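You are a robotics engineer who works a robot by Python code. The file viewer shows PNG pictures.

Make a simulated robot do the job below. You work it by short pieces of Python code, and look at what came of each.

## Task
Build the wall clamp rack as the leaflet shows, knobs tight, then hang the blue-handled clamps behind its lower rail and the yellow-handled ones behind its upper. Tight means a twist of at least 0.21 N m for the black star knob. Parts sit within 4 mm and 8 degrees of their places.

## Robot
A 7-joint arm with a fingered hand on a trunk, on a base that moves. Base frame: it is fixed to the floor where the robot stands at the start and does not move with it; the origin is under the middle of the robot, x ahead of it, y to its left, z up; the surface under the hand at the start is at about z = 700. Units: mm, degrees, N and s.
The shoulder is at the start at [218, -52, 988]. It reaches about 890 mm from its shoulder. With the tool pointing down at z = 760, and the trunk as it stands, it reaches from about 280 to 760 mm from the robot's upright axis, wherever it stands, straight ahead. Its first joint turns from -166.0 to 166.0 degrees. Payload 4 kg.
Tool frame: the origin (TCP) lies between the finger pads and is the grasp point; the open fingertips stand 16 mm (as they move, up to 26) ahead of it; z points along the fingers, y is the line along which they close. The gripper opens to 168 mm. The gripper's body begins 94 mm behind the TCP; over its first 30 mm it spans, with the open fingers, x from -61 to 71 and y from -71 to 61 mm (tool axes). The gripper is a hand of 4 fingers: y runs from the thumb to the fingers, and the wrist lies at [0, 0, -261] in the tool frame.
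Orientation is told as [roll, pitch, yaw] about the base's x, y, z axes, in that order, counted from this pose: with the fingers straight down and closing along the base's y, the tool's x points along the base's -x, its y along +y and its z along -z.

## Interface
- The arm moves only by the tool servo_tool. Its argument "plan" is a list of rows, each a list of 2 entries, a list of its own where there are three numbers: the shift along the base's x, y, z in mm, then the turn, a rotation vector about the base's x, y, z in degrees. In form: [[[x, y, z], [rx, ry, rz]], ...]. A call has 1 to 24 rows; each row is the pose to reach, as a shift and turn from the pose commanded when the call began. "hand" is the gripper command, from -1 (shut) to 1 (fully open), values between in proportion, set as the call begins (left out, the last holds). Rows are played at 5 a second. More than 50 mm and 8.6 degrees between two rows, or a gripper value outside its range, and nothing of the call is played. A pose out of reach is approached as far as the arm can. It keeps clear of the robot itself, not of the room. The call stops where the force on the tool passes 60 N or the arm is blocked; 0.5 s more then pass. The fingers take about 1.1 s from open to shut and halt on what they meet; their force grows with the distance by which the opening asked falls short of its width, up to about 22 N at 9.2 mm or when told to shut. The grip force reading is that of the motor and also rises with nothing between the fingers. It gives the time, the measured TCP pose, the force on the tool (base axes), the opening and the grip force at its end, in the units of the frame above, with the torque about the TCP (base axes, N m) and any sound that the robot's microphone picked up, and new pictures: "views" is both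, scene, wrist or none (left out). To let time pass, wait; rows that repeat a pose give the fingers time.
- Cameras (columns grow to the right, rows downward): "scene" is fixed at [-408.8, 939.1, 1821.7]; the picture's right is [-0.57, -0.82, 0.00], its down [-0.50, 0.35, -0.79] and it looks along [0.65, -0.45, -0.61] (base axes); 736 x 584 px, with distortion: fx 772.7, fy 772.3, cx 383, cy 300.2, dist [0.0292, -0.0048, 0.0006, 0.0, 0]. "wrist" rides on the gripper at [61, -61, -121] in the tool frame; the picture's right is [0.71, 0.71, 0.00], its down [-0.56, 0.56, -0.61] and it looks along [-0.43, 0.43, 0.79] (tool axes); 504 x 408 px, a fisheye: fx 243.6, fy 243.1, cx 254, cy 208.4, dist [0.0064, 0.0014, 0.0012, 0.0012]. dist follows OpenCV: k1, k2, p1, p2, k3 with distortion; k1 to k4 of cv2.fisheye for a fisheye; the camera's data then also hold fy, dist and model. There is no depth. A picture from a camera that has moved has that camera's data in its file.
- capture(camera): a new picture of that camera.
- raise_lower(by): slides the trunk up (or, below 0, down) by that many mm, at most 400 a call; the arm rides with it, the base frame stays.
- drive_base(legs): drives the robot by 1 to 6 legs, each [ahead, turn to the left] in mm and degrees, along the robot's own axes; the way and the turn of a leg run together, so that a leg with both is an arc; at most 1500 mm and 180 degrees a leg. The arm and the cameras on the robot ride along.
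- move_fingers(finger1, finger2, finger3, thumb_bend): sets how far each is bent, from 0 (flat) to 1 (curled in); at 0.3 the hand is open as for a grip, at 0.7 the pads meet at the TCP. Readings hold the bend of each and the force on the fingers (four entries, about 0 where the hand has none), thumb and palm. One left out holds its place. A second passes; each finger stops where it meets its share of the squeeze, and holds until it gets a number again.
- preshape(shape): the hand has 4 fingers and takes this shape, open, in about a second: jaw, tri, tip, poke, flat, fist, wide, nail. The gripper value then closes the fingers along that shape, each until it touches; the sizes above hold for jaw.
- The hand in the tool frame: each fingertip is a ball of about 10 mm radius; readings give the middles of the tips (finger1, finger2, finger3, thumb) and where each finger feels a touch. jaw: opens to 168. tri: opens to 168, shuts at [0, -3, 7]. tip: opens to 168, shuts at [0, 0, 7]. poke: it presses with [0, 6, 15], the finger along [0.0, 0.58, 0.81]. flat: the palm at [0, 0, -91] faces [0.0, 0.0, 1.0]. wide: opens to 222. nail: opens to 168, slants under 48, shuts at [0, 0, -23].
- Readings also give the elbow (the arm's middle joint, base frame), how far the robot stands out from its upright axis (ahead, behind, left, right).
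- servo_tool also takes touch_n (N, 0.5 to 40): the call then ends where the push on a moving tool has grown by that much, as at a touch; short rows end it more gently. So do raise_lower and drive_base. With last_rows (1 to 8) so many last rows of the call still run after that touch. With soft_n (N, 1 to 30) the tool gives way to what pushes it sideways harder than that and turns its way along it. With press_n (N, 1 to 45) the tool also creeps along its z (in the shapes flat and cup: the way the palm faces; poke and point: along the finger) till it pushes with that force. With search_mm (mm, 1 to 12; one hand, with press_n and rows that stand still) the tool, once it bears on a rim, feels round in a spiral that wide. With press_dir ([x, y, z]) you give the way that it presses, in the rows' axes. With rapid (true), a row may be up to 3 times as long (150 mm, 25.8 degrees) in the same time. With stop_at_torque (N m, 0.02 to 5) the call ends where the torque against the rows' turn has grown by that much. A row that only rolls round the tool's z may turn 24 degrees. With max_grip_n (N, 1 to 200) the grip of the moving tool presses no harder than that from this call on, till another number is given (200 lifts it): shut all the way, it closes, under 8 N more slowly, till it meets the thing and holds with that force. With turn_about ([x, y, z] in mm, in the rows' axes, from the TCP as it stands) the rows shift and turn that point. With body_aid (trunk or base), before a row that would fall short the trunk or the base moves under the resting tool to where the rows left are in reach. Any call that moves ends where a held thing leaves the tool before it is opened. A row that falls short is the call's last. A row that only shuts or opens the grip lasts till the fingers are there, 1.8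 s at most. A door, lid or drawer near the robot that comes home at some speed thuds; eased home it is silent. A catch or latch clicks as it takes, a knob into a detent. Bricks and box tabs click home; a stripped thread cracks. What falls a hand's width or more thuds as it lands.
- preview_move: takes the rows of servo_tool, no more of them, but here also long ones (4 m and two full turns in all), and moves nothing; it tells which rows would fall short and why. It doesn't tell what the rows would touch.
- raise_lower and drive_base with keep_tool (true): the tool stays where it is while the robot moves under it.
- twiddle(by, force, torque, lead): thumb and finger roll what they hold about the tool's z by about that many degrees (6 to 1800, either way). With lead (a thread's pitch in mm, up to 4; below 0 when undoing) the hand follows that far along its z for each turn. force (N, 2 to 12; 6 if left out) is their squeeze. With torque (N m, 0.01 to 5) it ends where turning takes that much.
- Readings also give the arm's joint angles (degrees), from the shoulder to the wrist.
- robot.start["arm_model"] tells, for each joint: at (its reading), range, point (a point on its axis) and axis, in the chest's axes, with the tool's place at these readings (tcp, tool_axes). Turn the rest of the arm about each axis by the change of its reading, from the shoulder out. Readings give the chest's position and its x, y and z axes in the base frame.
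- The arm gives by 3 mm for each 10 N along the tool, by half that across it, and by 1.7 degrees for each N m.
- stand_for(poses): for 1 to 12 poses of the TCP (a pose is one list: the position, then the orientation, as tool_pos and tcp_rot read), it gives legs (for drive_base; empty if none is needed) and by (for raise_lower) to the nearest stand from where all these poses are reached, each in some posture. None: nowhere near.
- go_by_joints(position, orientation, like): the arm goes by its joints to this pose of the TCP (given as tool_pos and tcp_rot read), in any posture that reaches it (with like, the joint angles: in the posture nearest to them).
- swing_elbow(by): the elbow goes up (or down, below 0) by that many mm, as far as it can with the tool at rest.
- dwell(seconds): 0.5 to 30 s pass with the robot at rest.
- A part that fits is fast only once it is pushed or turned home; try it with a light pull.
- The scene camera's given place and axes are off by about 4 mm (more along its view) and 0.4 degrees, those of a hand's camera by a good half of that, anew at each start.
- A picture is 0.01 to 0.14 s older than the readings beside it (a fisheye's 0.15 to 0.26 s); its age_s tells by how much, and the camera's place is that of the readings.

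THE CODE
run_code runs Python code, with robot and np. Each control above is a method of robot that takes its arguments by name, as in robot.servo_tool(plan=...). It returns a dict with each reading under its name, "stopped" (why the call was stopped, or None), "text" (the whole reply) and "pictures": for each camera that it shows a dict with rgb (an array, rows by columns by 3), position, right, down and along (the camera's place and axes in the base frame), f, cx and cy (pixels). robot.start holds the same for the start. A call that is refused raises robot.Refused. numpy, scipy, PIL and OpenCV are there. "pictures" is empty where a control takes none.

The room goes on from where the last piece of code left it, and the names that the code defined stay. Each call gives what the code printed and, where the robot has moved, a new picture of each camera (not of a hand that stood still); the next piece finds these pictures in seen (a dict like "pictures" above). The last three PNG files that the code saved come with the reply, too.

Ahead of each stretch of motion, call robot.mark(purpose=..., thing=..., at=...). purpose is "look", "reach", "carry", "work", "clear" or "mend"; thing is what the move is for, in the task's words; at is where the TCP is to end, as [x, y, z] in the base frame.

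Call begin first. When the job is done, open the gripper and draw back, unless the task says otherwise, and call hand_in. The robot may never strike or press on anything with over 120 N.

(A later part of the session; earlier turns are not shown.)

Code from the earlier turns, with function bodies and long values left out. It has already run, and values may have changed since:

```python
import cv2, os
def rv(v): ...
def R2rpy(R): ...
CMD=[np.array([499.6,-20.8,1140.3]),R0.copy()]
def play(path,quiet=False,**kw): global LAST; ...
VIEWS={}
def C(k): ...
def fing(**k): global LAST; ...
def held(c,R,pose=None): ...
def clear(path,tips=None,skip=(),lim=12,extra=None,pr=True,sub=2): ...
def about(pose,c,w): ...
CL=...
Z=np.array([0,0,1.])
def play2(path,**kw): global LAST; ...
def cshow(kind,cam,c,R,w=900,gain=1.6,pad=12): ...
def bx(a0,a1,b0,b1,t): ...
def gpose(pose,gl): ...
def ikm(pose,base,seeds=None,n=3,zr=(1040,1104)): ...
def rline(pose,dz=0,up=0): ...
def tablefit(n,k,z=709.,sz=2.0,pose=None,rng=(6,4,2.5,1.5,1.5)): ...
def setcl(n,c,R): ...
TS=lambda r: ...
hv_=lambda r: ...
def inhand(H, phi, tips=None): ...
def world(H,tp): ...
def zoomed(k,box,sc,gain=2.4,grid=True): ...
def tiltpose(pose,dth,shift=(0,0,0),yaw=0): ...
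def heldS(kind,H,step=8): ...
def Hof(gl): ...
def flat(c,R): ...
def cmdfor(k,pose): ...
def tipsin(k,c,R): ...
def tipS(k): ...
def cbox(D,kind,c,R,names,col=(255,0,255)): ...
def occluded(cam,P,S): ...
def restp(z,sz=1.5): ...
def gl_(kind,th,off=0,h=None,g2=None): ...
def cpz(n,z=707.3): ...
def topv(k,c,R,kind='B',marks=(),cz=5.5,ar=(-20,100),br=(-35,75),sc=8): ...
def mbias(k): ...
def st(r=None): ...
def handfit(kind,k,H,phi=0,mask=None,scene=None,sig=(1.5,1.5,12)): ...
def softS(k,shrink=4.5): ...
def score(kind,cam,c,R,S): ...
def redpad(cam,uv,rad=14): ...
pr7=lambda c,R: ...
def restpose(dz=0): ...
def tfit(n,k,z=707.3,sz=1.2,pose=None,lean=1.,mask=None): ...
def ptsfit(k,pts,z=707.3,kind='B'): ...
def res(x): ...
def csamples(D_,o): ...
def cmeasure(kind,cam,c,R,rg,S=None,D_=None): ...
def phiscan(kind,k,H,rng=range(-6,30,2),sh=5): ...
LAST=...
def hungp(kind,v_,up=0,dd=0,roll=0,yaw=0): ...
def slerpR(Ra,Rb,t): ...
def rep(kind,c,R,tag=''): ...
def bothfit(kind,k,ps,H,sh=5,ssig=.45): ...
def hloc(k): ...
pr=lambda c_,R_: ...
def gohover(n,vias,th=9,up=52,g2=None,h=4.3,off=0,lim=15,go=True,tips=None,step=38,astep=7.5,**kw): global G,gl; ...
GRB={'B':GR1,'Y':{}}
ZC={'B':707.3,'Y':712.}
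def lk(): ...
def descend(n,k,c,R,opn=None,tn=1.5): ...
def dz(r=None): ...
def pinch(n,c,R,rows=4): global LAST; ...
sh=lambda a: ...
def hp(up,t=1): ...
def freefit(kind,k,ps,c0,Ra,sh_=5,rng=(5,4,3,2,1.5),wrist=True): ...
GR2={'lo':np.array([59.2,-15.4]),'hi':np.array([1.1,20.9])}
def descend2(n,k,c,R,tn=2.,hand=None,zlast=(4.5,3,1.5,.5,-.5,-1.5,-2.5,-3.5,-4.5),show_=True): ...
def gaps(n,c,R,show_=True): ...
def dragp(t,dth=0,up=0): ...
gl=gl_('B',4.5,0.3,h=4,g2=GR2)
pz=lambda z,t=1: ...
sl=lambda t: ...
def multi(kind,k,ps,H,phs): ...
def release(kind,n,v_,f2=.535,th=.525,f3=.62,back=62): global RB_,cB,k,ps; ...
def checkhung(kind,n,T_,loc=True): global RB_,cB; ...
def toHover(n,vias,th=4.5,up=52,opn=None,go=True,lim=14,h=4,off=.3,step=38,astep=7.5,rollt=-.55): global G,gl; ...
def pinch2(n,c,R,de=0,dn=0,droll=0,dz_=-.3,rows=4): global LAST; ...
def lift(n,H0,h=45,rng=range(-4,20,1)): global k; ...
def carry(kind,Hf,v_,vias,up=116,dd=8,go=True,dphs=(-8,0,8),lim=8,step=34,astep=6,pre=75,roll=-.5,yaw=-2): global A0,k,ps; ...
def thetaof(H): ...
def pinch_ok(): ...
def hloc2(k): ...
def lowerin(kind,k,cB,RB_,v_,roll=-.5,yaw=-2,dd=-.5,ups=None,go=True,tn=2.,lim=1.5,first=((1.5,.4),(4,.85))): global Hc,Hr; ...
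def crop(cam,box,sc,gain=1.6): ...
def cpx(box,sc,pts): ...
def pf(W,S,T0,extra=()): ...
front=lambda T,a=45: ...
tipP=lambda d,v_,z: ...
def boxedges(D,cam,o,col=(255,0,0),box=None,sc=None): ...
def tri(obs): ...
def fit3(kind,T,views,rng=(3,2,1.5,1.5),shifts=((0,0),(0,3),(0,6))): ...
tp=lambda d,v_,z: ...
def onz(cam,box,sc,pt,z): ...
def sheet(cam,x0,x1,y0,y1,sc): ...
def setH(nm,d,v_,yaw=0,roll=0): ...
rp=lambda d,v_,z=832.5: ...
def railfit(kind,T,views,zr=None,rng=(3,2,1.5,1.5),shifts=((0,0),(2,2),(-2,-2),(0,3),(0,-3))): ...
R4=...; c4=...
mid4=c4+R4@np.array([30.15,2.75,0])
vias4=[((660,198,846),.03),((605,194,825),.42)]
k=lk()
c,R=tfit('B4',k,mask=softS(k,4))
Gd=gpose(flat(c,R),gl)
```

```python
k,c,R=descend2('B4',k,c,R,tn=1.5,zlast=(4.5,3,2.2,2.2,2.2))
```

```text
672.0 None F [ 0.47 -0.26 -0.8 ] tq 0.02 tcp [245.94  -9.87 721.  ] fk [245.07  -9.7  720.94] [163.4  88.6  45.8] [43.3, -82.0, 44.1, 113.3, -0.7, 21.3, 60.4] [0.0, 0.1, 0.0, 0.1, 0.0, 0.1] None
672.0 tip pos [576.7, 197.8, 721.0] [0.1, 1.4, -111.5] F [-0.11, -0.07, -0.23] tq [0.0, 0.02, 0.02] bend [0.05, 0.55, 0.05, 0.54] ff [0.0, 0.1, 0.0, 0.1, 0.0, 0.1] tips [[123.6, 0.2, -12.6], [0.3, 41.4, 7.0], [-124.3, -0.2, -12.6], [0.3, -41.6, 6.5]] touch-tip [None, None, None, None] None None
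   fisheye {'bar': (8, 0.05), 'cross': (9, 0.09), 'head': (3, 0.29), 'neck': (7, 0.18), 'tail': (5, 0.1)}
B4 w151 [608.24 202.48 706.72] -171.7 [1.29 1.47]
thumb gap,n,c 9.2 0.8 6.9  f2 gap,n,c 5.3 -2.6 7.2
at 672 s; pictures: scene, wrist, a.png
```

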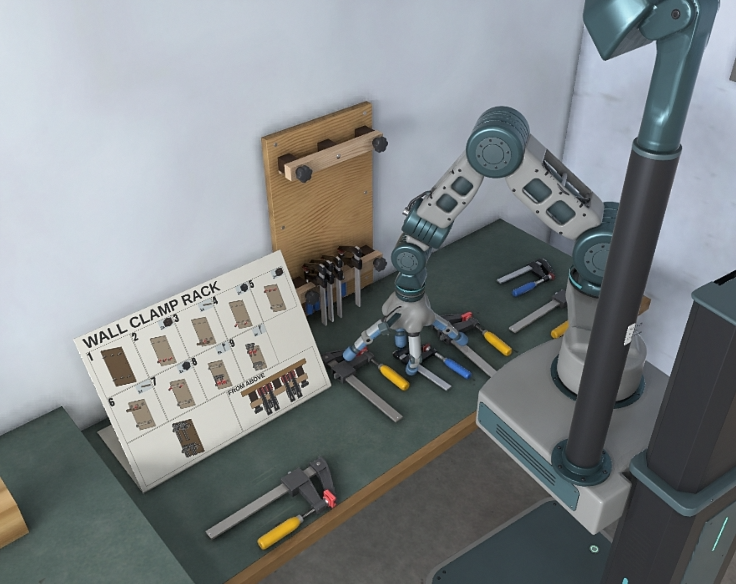

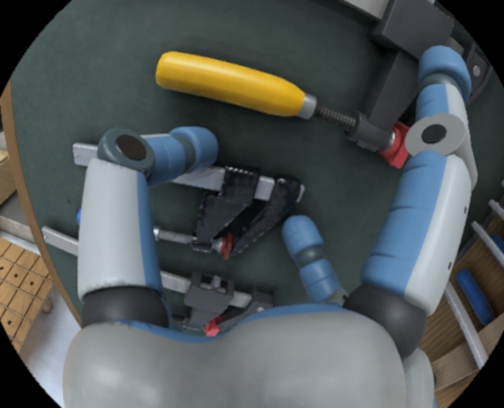

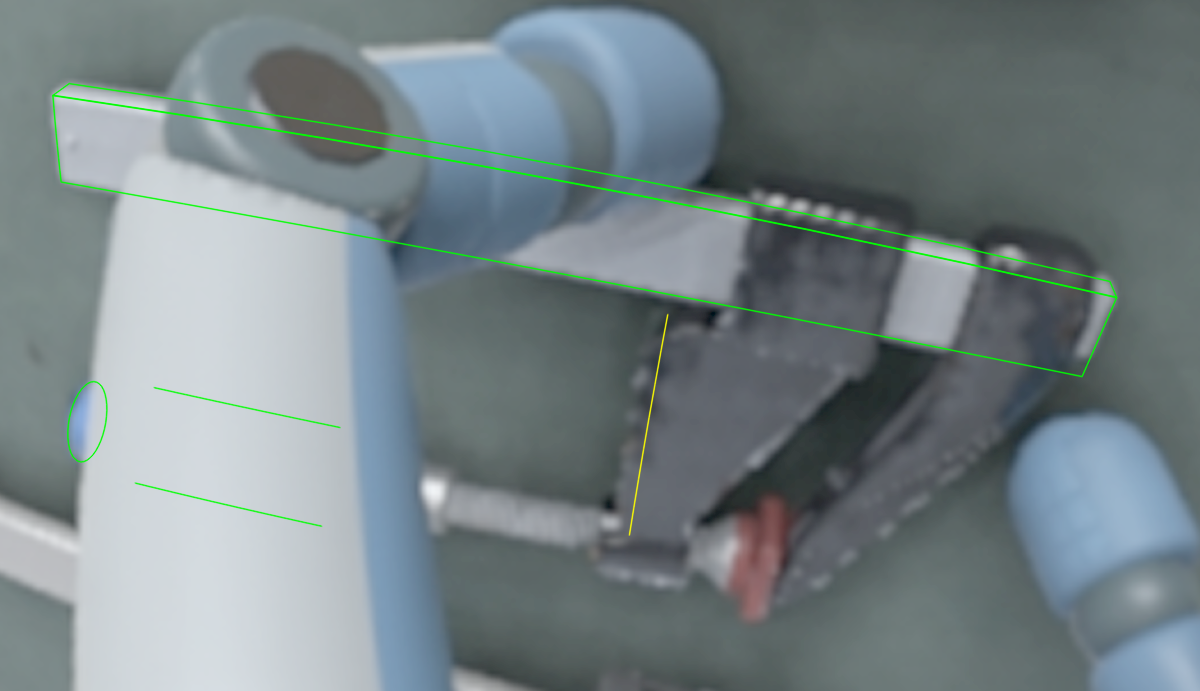

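```python
c4,R4=c,R; setcl('B4',c,R); mid4=c4+R4@np.array([30.15,2.75,0])
Gd=gpose(flat(c,R),gl_('B',-1.2,0,h=5.2,g2=GR2)); Gc=cmdfor(k,Gd); Gc[0][2]=CMD[0][2]-1.7
robot.mark(purpose='work',thing='blue-handled clamp',at=(Gc[0]+[35,-6,0]).tolist())
play([Gc],quiet=True)
fing(finger1=0.,finger2=0.61,finger3=0.,thumb_bend=0.61); st()
assert min(LAST['finger forces'][1],LAST['finger forces'][4])>2
P0_=(CMD[0].copy(),CMD[1].copy()); m_=P0_[0]+P0_[1][:,2]*6.5
def dragp(t,up=0): P=about(P0_,m_,Z*-14*t); return (P[0]+np.array([35,-6,0])*t+Z*up,P[1])
path=[dragp(.07,.5),dragp(.25,.6),dragp(.47,.6),dragp(.7,.6),dragp(.9,.6),dragp(1,.5),dragp(1,.5)]
print({a:b[:2] for a,b in clear(path,lim=8,pr=False,skip=('table','B4')).items()})
r=play2(path); st()
T_=about((c4,R4),mid4,Z*-14); k,c,R=gaps('B4',T_[0]+[35,-6,0],T_[1])
```

```text
clock=673.8; stopped=None; contact_force=[-1.8, 1.1, 2.1]; grip_width=114.2; bend=[0.03, 0.53, 0.0, 0.61]; finger forces=[0.1, 9.5, 0.0, 0.0, 11.1, 0.0]; fingertips=[[125.2, -0.4, -14.9], [0.0, 43.2, 10.4], [-126.4, -0.1, -15.0], [-0.1, -25.1, 4.9]]
673.8 fingers pos [577.7, 195.3, 721.5] [0.2, 1.5, -113.3] F [-1.23, 0.41, 2.38] tq [-0.09, -0.14, -0.06] bend [0.03, 0.53, 0.0, 0.61] ff [0.1, 9.5, 0.0, 0.0, 11.1, 0.0] tips [[125.2, -0.4, -14.9], [0.0, 43.2, 10.4], [-126.4, -0.1, -15.0], [-0.1, -25.1, 4.9]] touch-tip [None, [-0.9, -6.4, 0.0], None, [0.0, 5.8, 2.6]] None None
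{'Y2col': (7.9, 'f1t'), 'Y1bar': (7.2, 'f3t'), 'Y2fj2': (6.5, 'f1t')}
675.4 None F [-0.75  0.49  0.5 ] tq -0.058 tcp [211.22 -22.29 721.7 ] fk [210.21 -20.03 721.01] [168.6  88.8  34.6] [41.2, -76.1, 46.2, 108.2, -0.1, 24.3, 72.4] [0.1, 8.9, 0.1, 0.0, 9.8, 0.1] None
675.4 fingers pos [612.6, 189.4, 721.7] [0.3, 1.2, -127.6] F [-0.8, 0.4, 0.5] tq [-0.07, -0.07, -0.06] bend [0.03, 0.53, 0.0, 0.61] ff [0.1, 8.9, 0.1, 0.0, 9.8, 0.1] tips [[125.2, -0.4, -14.9], [0.4, 44.0, 10.7], [-126.4, -0.1, -15.0], [-0.1, -25.1, 4.9]] touch-tip [None, [-1.2, -6.7, -0.3], None, [-1.4, 5.9, 1.0]] None None
   fisheye {'bar': (2, 0.28), 'cross': (3, 0.2), 'handle': (2, 0.3), 'neck': (3, 0.29), 'tail': (1, 0.06)}
B4 w152 [641.78 191.01 705.48] 174.1 [0.87 1.88]
thumb gap,n,c -12.2 0.9 10.3  f2 gap,n,c 12.8 -0.5 4.6
at 675 s; pictures: scene, wrist, a.png
```

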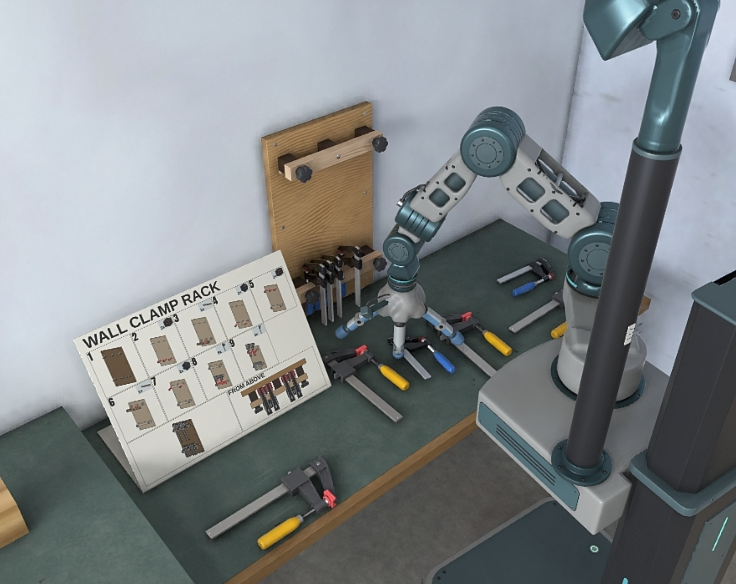

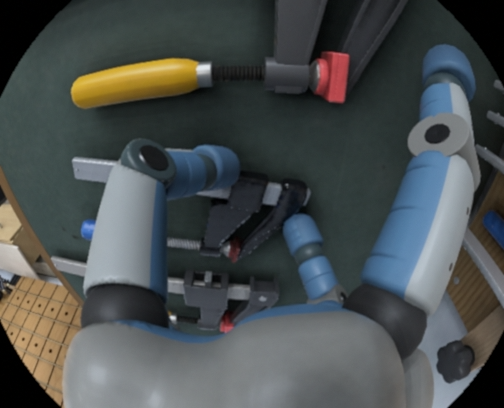

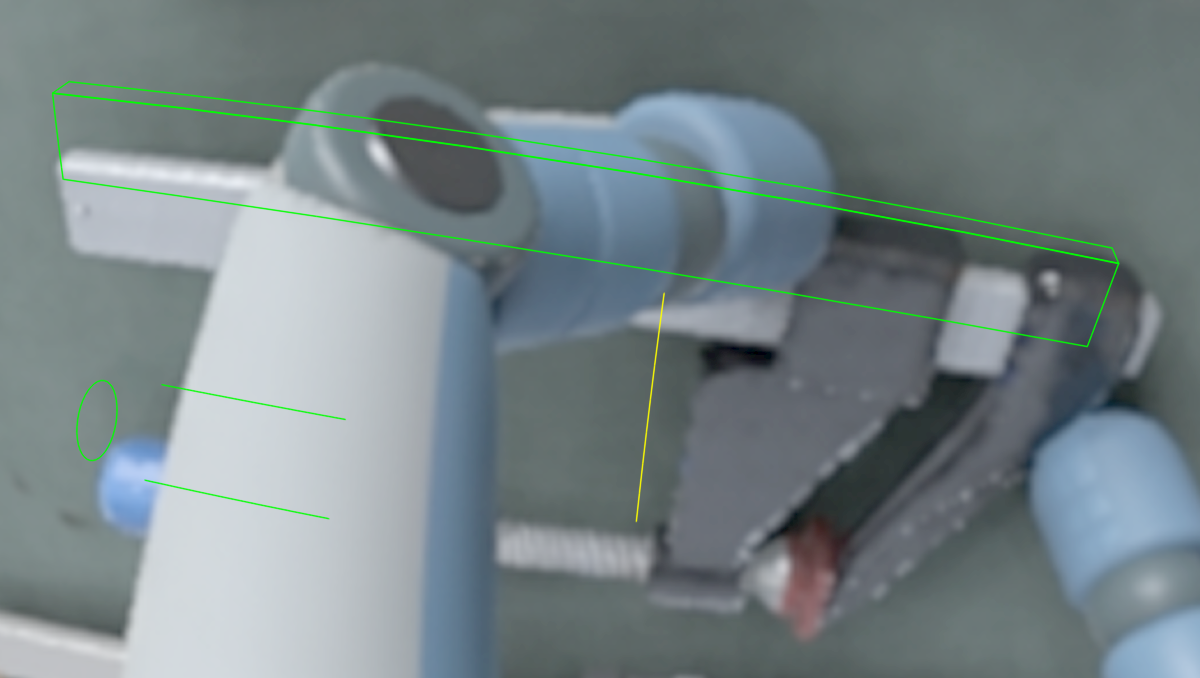

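```python
c,R=T_[0]+[35,-6,0]+CMD[1][:,1]*11.5*[1,1,0],T_[1]
k,c,R=gaps('B4',c,R); setcl('B4',c,R)
gl=gl_('B',4.5,0.3,h=4,g2=GR2); G=gpose(flat(c,R),gl); G=about(G,G[0],G[1][:,0]*-0.25)
print(R2rpy(G[1]),{a:b[:2] for a,b in clear([G],TS(42),lim=15,pr=False,skip=('table',)).items()},{a:b[:2] for a,b in clear([G],[[104,0,2],[0,35,6],[-104,0,2],[0,-35,6]],lim=15,pr=False,skip=('table','B4')).items()})
Gc=cmdfor(k,G); print(Gc[0]-CMD[0])
```

```text
fisheye {'bar': (9, 0.2), 'cross': (8, 0.25), 'head': (3, 0.31), 'hend': (2, 0.13), 'neck': (5, 0.18), 'tail': (1, 0.62)}
B4 w153 [650.7  182.61 705.28] 175.5 [1.12 1.22]
thumb gap,n,c 0.4 -1.8 10.2  f2 gap,n,c 0.1 -1.3 5.1
[   0.25   -4.5  -126.47] {'Y1bar': (13.9, 'f3t'), 'Y1col': (11.7, 'f3t'), 'B4bar': (2.1, 'f4t'), 'B4fj': (7.3, 'f2t'), 'B4fj2': (5.5, 'f2t'), 'B4col': (6.0, 'f4t')} {'Y2fj2': (9.0, 'f1d'), 'Y2pad': (12.4, 'f1d'), 'Y1bar': (6.8, 'f3t'), 'Y1col': (-3.2, 'f3t'), 'Y1pin': (13.5, 'f3t')}
[ 7.32 -6.8  -5.03]
at 675 s; pictures: a.png
```

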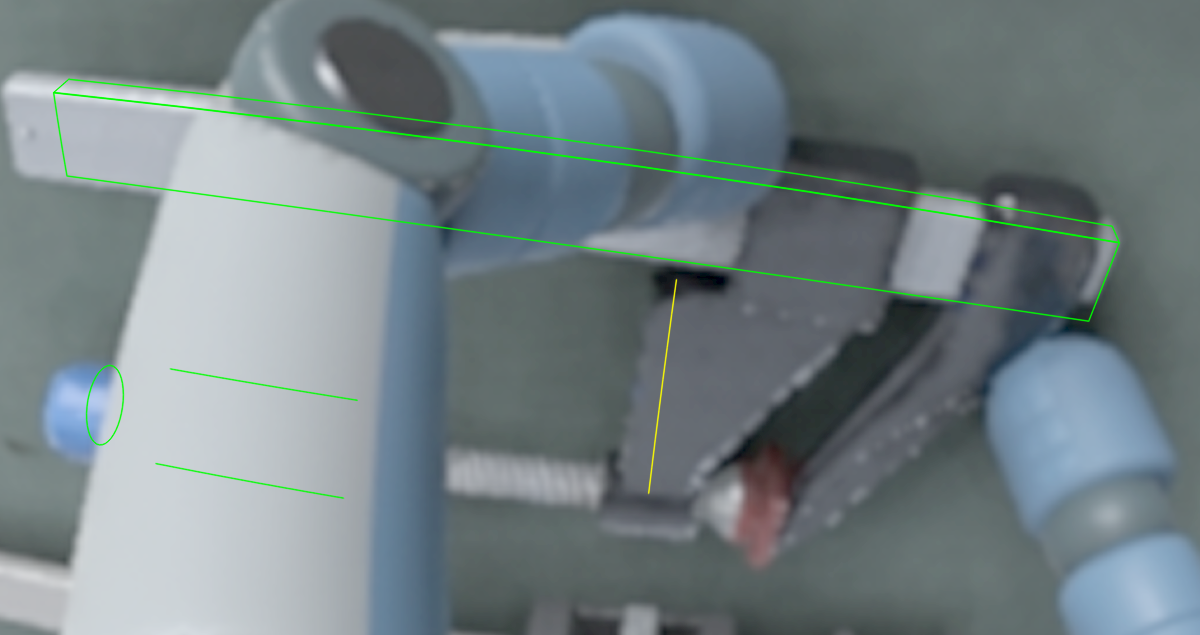

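```python
robot.mark(purpose='reach',thing='blue-handled clamp',at=G[0].tolist())
Gc[0][:2]+=(-CMD[1][:,1]*1.0)[:2]
pz=lambda z,t=1:(np.r_[(CMD[0]+(Gc[0]-CMD[0])*t)[:2],z],slerpR(CMD[1],Gc[1],t))
play([pz(722,.05),pz(723,.4),pz(723,.85),pz(722.5),pz(722),pz(722),pz(722)],quiet=True,hand=hv_(42)); st()
k,c,R=gaps('B4',c,R)
```

```text
676.8 tip pos [619.0, 183.0, 721.5] [0.1, -4.5, -126.2] F [0.06, 0.51, -0.04] tq [0.0, -0.01, 0.03] bend [0.05, 0.55, 0.03, 0.55] ff [0.0, 0.1, 0.0, 0.0, 0.1, 0.1] tips [[124.1, -0.4, -12.8], [0.0, 41.9, 6.4], [-125.4, 0.3, -13.5], [-0.3, -41.6, 7.6]] touch-tip [None, None, None, None] None None
   fisheye {'bar': (5, 0.52), 'cross': (9, 0.17), 'head': (3, 0.13), 'hend': (3, 0.35), 'neck': (3, 0.17), 'tail': (4, 0.02)}
B4 w154 [651.53 183.73 707.14] 173.0 [1.26 1.7 ]
thumb gap,n,c 7.0 5.9 5.7  f2 gap,n,c 7.8 1.6 7.5
at 677 s; pictures: scene, wrist, a.png
```

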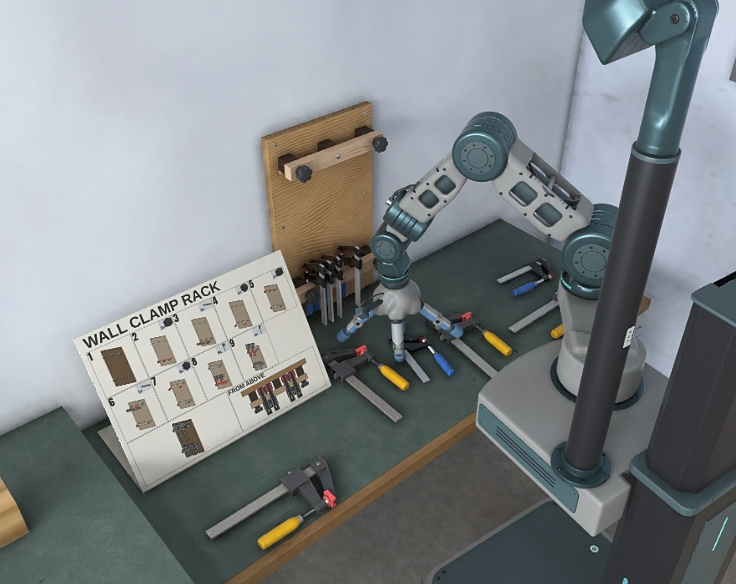

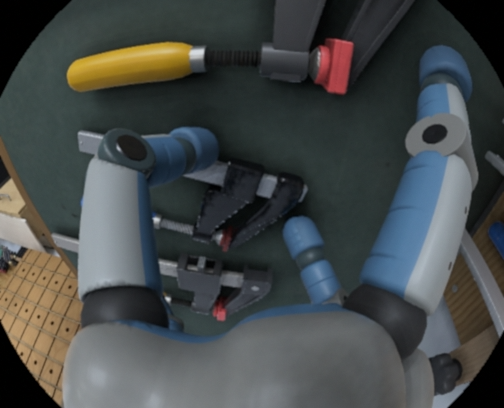

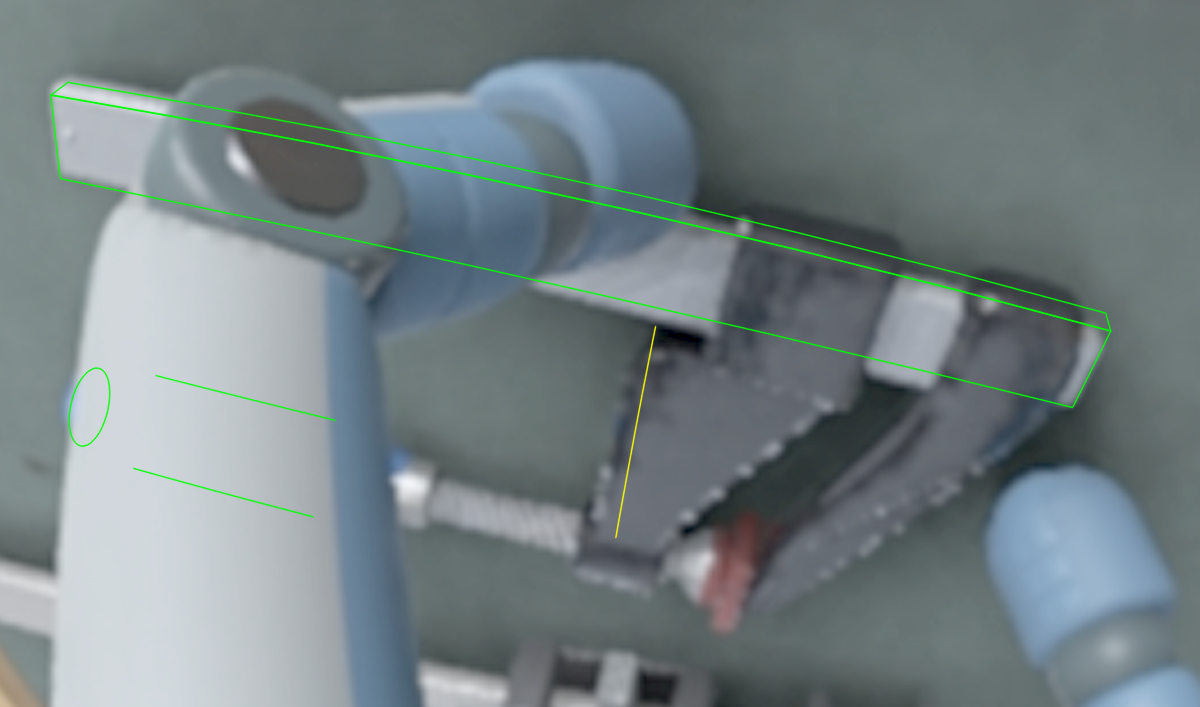

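```python
c,R=tfit('B4',k,z=706.8,pose=(c+R[:,1]*1.2,R),mask=softS(k,5)); setcl('B4',c,R)
def settle(n,k,c,R,th=4.5,tn=3.5,rollt=-.25,off=0.,h=4):
    global gl
    g0=gl_(n[0],th,off,h=h,g2=GRB[n[0]]); gl=(g0[0],g0[1]@rv(np.array([rollt,0,0.]))); G=gpose(flat(c,R),gl); Gc=cmdfor(k,G); z0=CMD[0][2]; zt_=G[0][2]+ZC[n[0]]-c[2]
    print('shift',(Gc[0]-CMD[0]).round(1),R2rpy(Gc[1]).round(1),'z',z0,zt_)
    pz=lambda z,t=1:(np.r_[(CMD[0]+(Gc[0]-CMD[0])*t)[:2],z],slerpR(CMD[1],Gc[1],t))
    play2([pz(z0,.6),pz(z0-.5)]+[pz(z) for z in np.arange(z0-1.5,zt_-6,-1.)],touch_n=tn); st(); return gaps(n,c,R)
k,c,R=settle('B4',k,c,R)
```

```text
fisheye {'bar': (8, 0.05), 'cross': (9, 0.11), 'head': (3, 0.32), 'hend': (3, 0.3), 'neck': (6, 0.1), 'tail': (5, 0.29)}
B4 w154 [651.14 180.46 707.32] 171.6 [1.1 0.8]
shift [ 1.6  0.2 -3.3] [   0.3   -4.5 -130.5] z 722.0 718.2784213361319
678.8 stopped in row 8: the force on the tool changed by as much as was asked; the commanded pose now lies on the row's line, as far along as the tool got F [ 0.2  -0.02  0.9 ] tq -0.002 tcp [202.85 -28.27 718.7 ] fk [203.98 -29.15 719.23] [  -0.    85.4 -137.1] [37.7, -71.9, 48.3, 103.0, 1.6, 33.0, 73.9] [0.0, 0.4, 0.1, 0.0, 0.5, 0.0] None
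678.8 tip pos [621.6, 184.4, 718.7] [0.0, -4.6, -130.6] F [0.2, 0.0, 0.9] tq [-0.03, 0.0, 0.0] bend [0.05, 0.55, 0.04, 0.55] ff [0.0, 0.4, 0.1, 0.0, 0.5, 0.0] tips [[124.1, -0.4, -12.8], [-0.7, 41.6, 7.7], [-125.4, 0.3, -13.5], [-0.3, -41.6, 7.6]] touch-tip [None, [6.6, 2.4, 9.8], None, [6.1, -1.5, 9.3]] stopped in row 8: the force on the tool changed by as much as was asked; the commanded pose now lies on the row's line, as far along as the tool got None
   fisheye {'bar': (9, 0.09), 'cross': (9, 0.1), 'head': (3, 0.22), 'neck': (6, 0.11), 'tail': (5, 0.18)}
B4 w155 [650.82 180.98 707.13] 171.5 [1.3  1.37]
thumb gap,n,c 7.0 -0.2 2.7  f2 gap,n,c 7.8 0.3 3.2
at 679 s; pictures: scene, wrist, a.png
```

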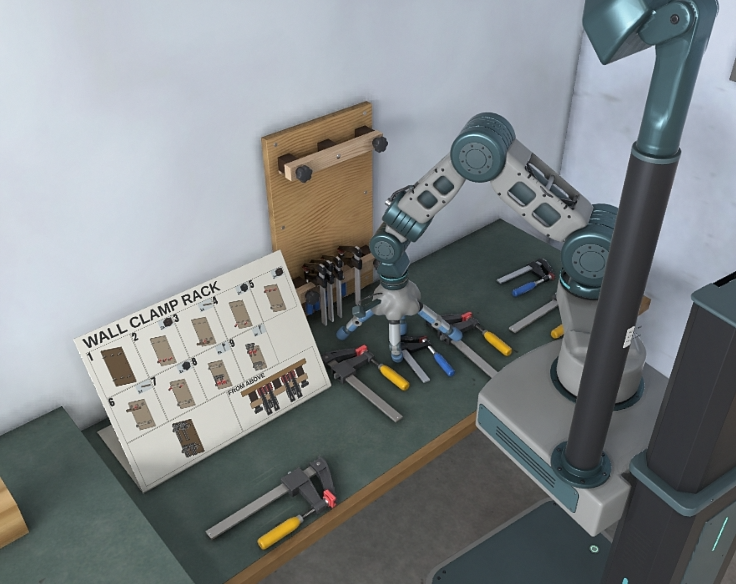

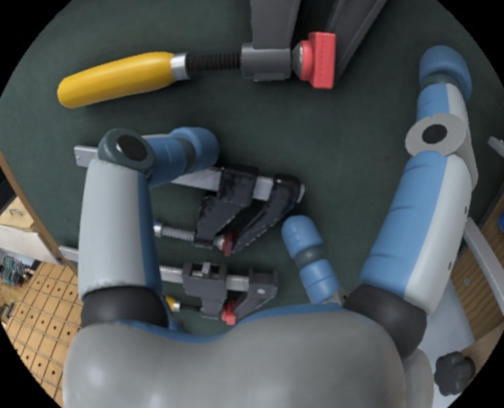

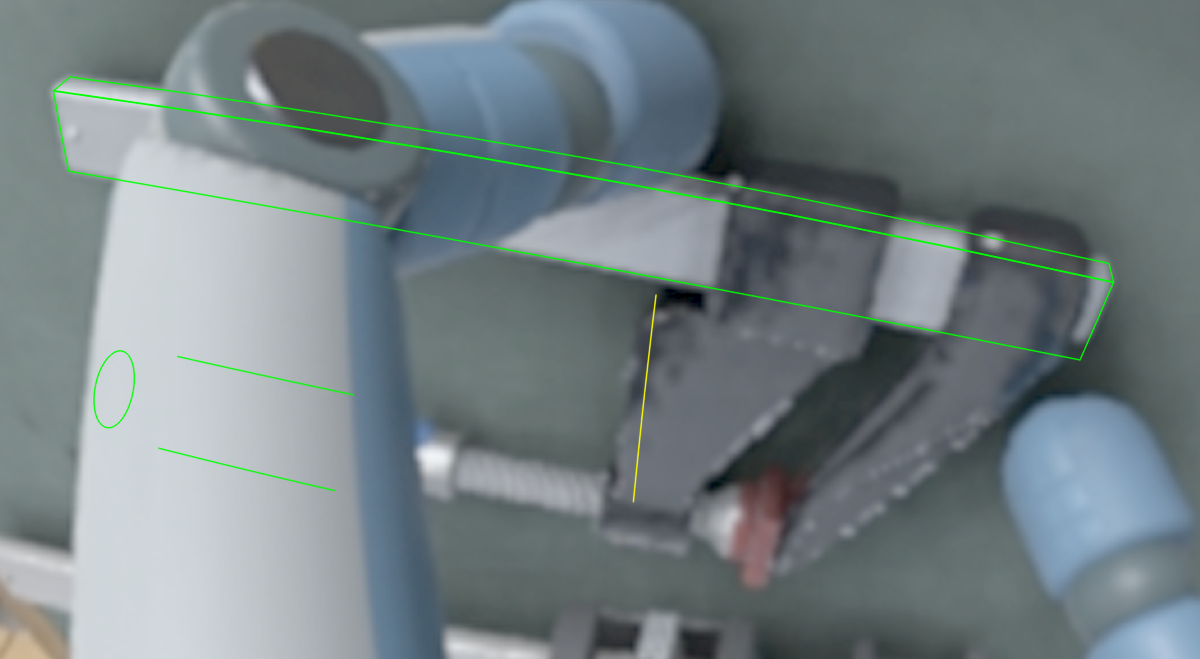

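```python
k,c,R,H0=pinch2('B4',c,R,de=-.3,dz_=-.9)
assert pinch_ok()
H1=lift('B4',H0)
```

```text
680.1 tip pos [622.0, 184.1, 718.3] [0.3, -4.5, -130.6] F [0.4, -0.51, 3.0] tq [-0.07, -0.1, 0.05] bend [0.12, 0.58, 0.11, 0.58] ff [0.0, 23.5, 0.0, 0.0, 20.3, 0.1] tips [[116.4, 0.0, -6.8], [0.1, 35.5, 5.8], [-117.4, -0.8, -6.0], [-0.4, -32.2, 4.6]] touch-tip [None, [0.1, -6.7, 1.6], None, [0.4, 6.4, 1.2]] None None
   fisheye {'bar': (11, 0.15), 'cross': (9, 0.2), 'head': (3, 0.3), 'hend': (3, 0.22), 'neck': (6, 0.17), 'tail': (5, 0.2)}
B4 w156 [651.44 180.17 707.04] 171.2 [1.23 1.01]
tips [[-0.4, 20.8, 4.7], [57.4, -14.5, 5.0]] apart 67.7
682.0 tip pos [620.2, 183.1, 762.2] [0.2, -4.4, -130.6] F [0.0, 1.4, -1.8] tq [0.01, -0.08, 0.03] bend [0.27, 0.58, 0.26, 0.58] ff [0.0, 20.4, 0.0, 0.1, 20.9, 0.0] tips [[98.2, 0.2, 4.6], [0.1, 35.5, 5.8], [-98.7, -0.2, 4.7], [-0.4, -32.2, 4.6]] touch-tip [None, [-1.2, -6.3, 1.6], None, [0.1, 6.3, 0.3]] None None
[(-4, 12), (-3, 11), (-2, 11), (-1, 11), (0, 11), (1, 10), (2, 11), (3, 14), (4, 16), (5, 16), (6, 17), (7, 19), (8, 25), (9, 32), (10, 29), (11, 23), (12, 19), (13, 18), (14, 13), (15, 14), (16, 17), (17, 18), (18, 17), (19, 20)]
   fisheye {'bar': (9, 0.12), 'cross': (7, 0.33), 'head': (3, 0.35), 'neck': (6, 0.07), 'tail': (5, 0.08)}
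w157 theta 12.3 clamp incline [-2.7 -7.4] tips [[-0.2, 19.0, 5.8], [58.3, -15.1, 5.3]]
at 682 s; pictures: scene, wrist, a.png
```

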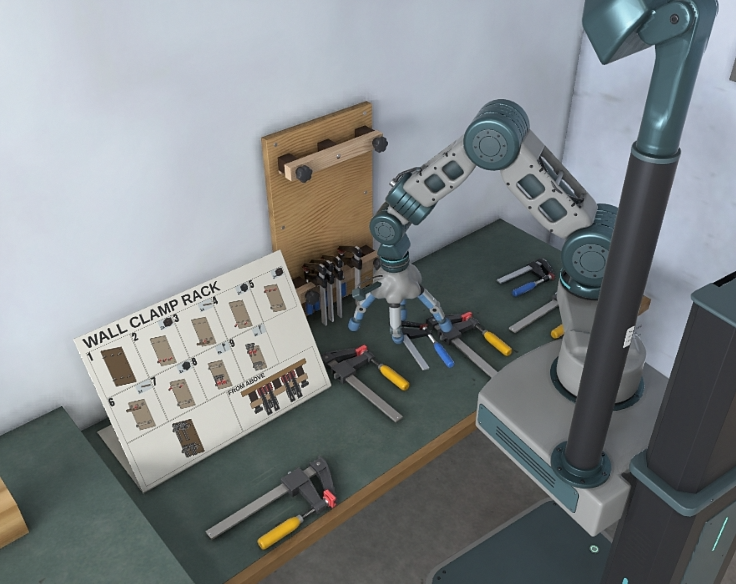

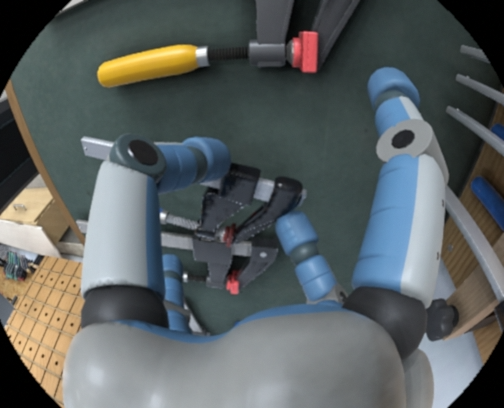

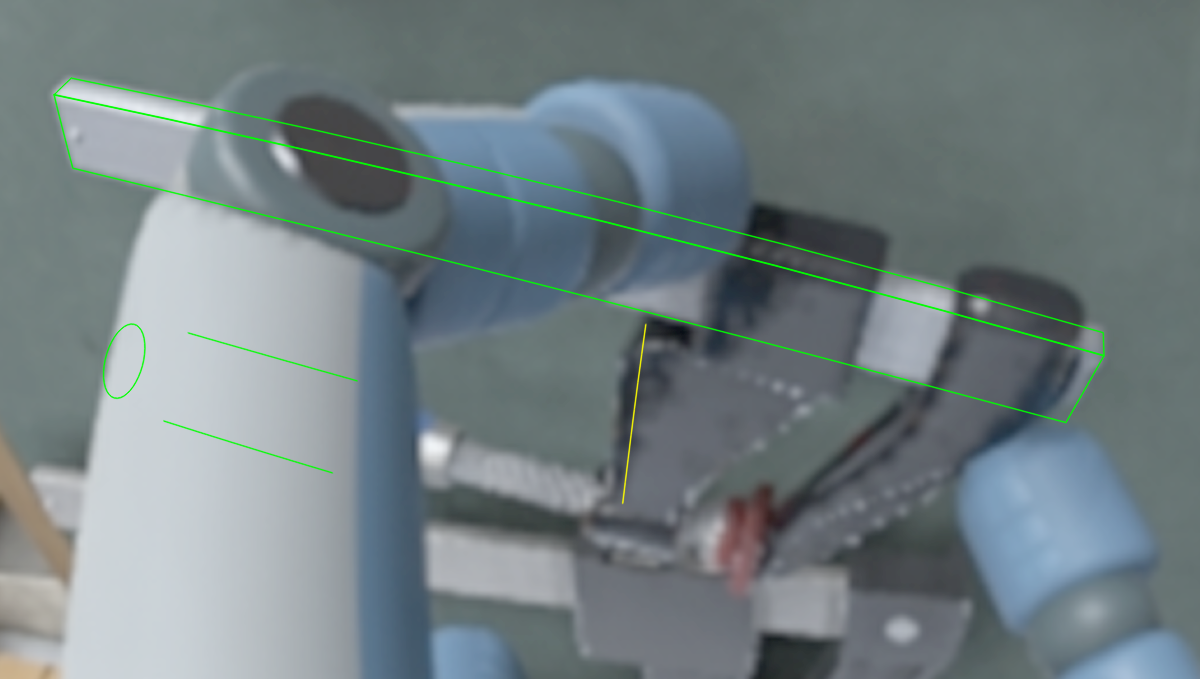

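```python
def tile(kk,box=(195,150,335,260),sc=6):
    im=crop(VIEWS[kk],box,sc,1.9).copy()
    for x in range(box[0]+5,box[2],10): cv2.line(im,((x-box[0])*sc,0),((x-box[0])*sc,im.shape[0]),(0,255,0),1) if x%20==0 else None
    for y in range(box[1],box[3],20): cv2.line(im,(0,(y-box[1])*sc),(im.shape[1],(y-box[1])*sc),(0,255,0),1)
    cv2.putText(im,kk,(10,30),0,1,(255,255,0),2); return im
cv2.imwrite('a.png',np.vstack([np.hstack([tile(a),tile(b)]) for a,b in(('w128','w129'),('w137','w138'),('w156','w157'))])[...,::-1])
def track(k0,k1,box):
    A=cv2.cvtColor(VIEWS[k0]['rgb'],cv2.COLOR_RGB2GRAY).astype(np.float32); B_=cv2.cvtColor(VIEWS[k1]['rgb'],cv2.COLOR_RGB2GRAY).astype(np.float32)
    s=8; a=cv2.resize(A[box[1]:box[3],box[0]:box[2]],None,fx=s,fy=s,interpolation=cv2.INTER_CUBIC); b=cv2.resize(B_[box[1]-5:box[3]+5,box[0]-5:box[2]+5],None,fx=s,fy=s,interpolation=cv2.INTER_CUBIC)
    m=cv2.matchTemplate(b,a,cv2.TM_CCOEFF_NORMED); _,v,_,l=cv2.minMaxLoc(m); return (np.array(l)/s-5).round(2).tolist(),round(v,2)
for kk in('w137','w156'): print(kk,'f2',track('w128',kk,(274,215,320,250)),'thumb',track('w128',kk,(190,132,232,168)),'head',track('w128',kk,(250,168,312,200)),'pad',track('w128',kk,(205,225,245,256)))
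```

```text
w137 f2 ([0.25, -2.5], 0.79) thumb ([-2.62, -2.5], 0.72) head ([0.25, -1.75], 0.88) pad ([1.0, -0.75], 0.85)
w156 f2 ([-0.38, -2.38], 0.8) thumb ([-5.0, -5.0], 0.51) head ([0.0, -0.38], 0.94) pad ([1.25, 0.0], 0.84)
at 682 s; pictures: a.png
```

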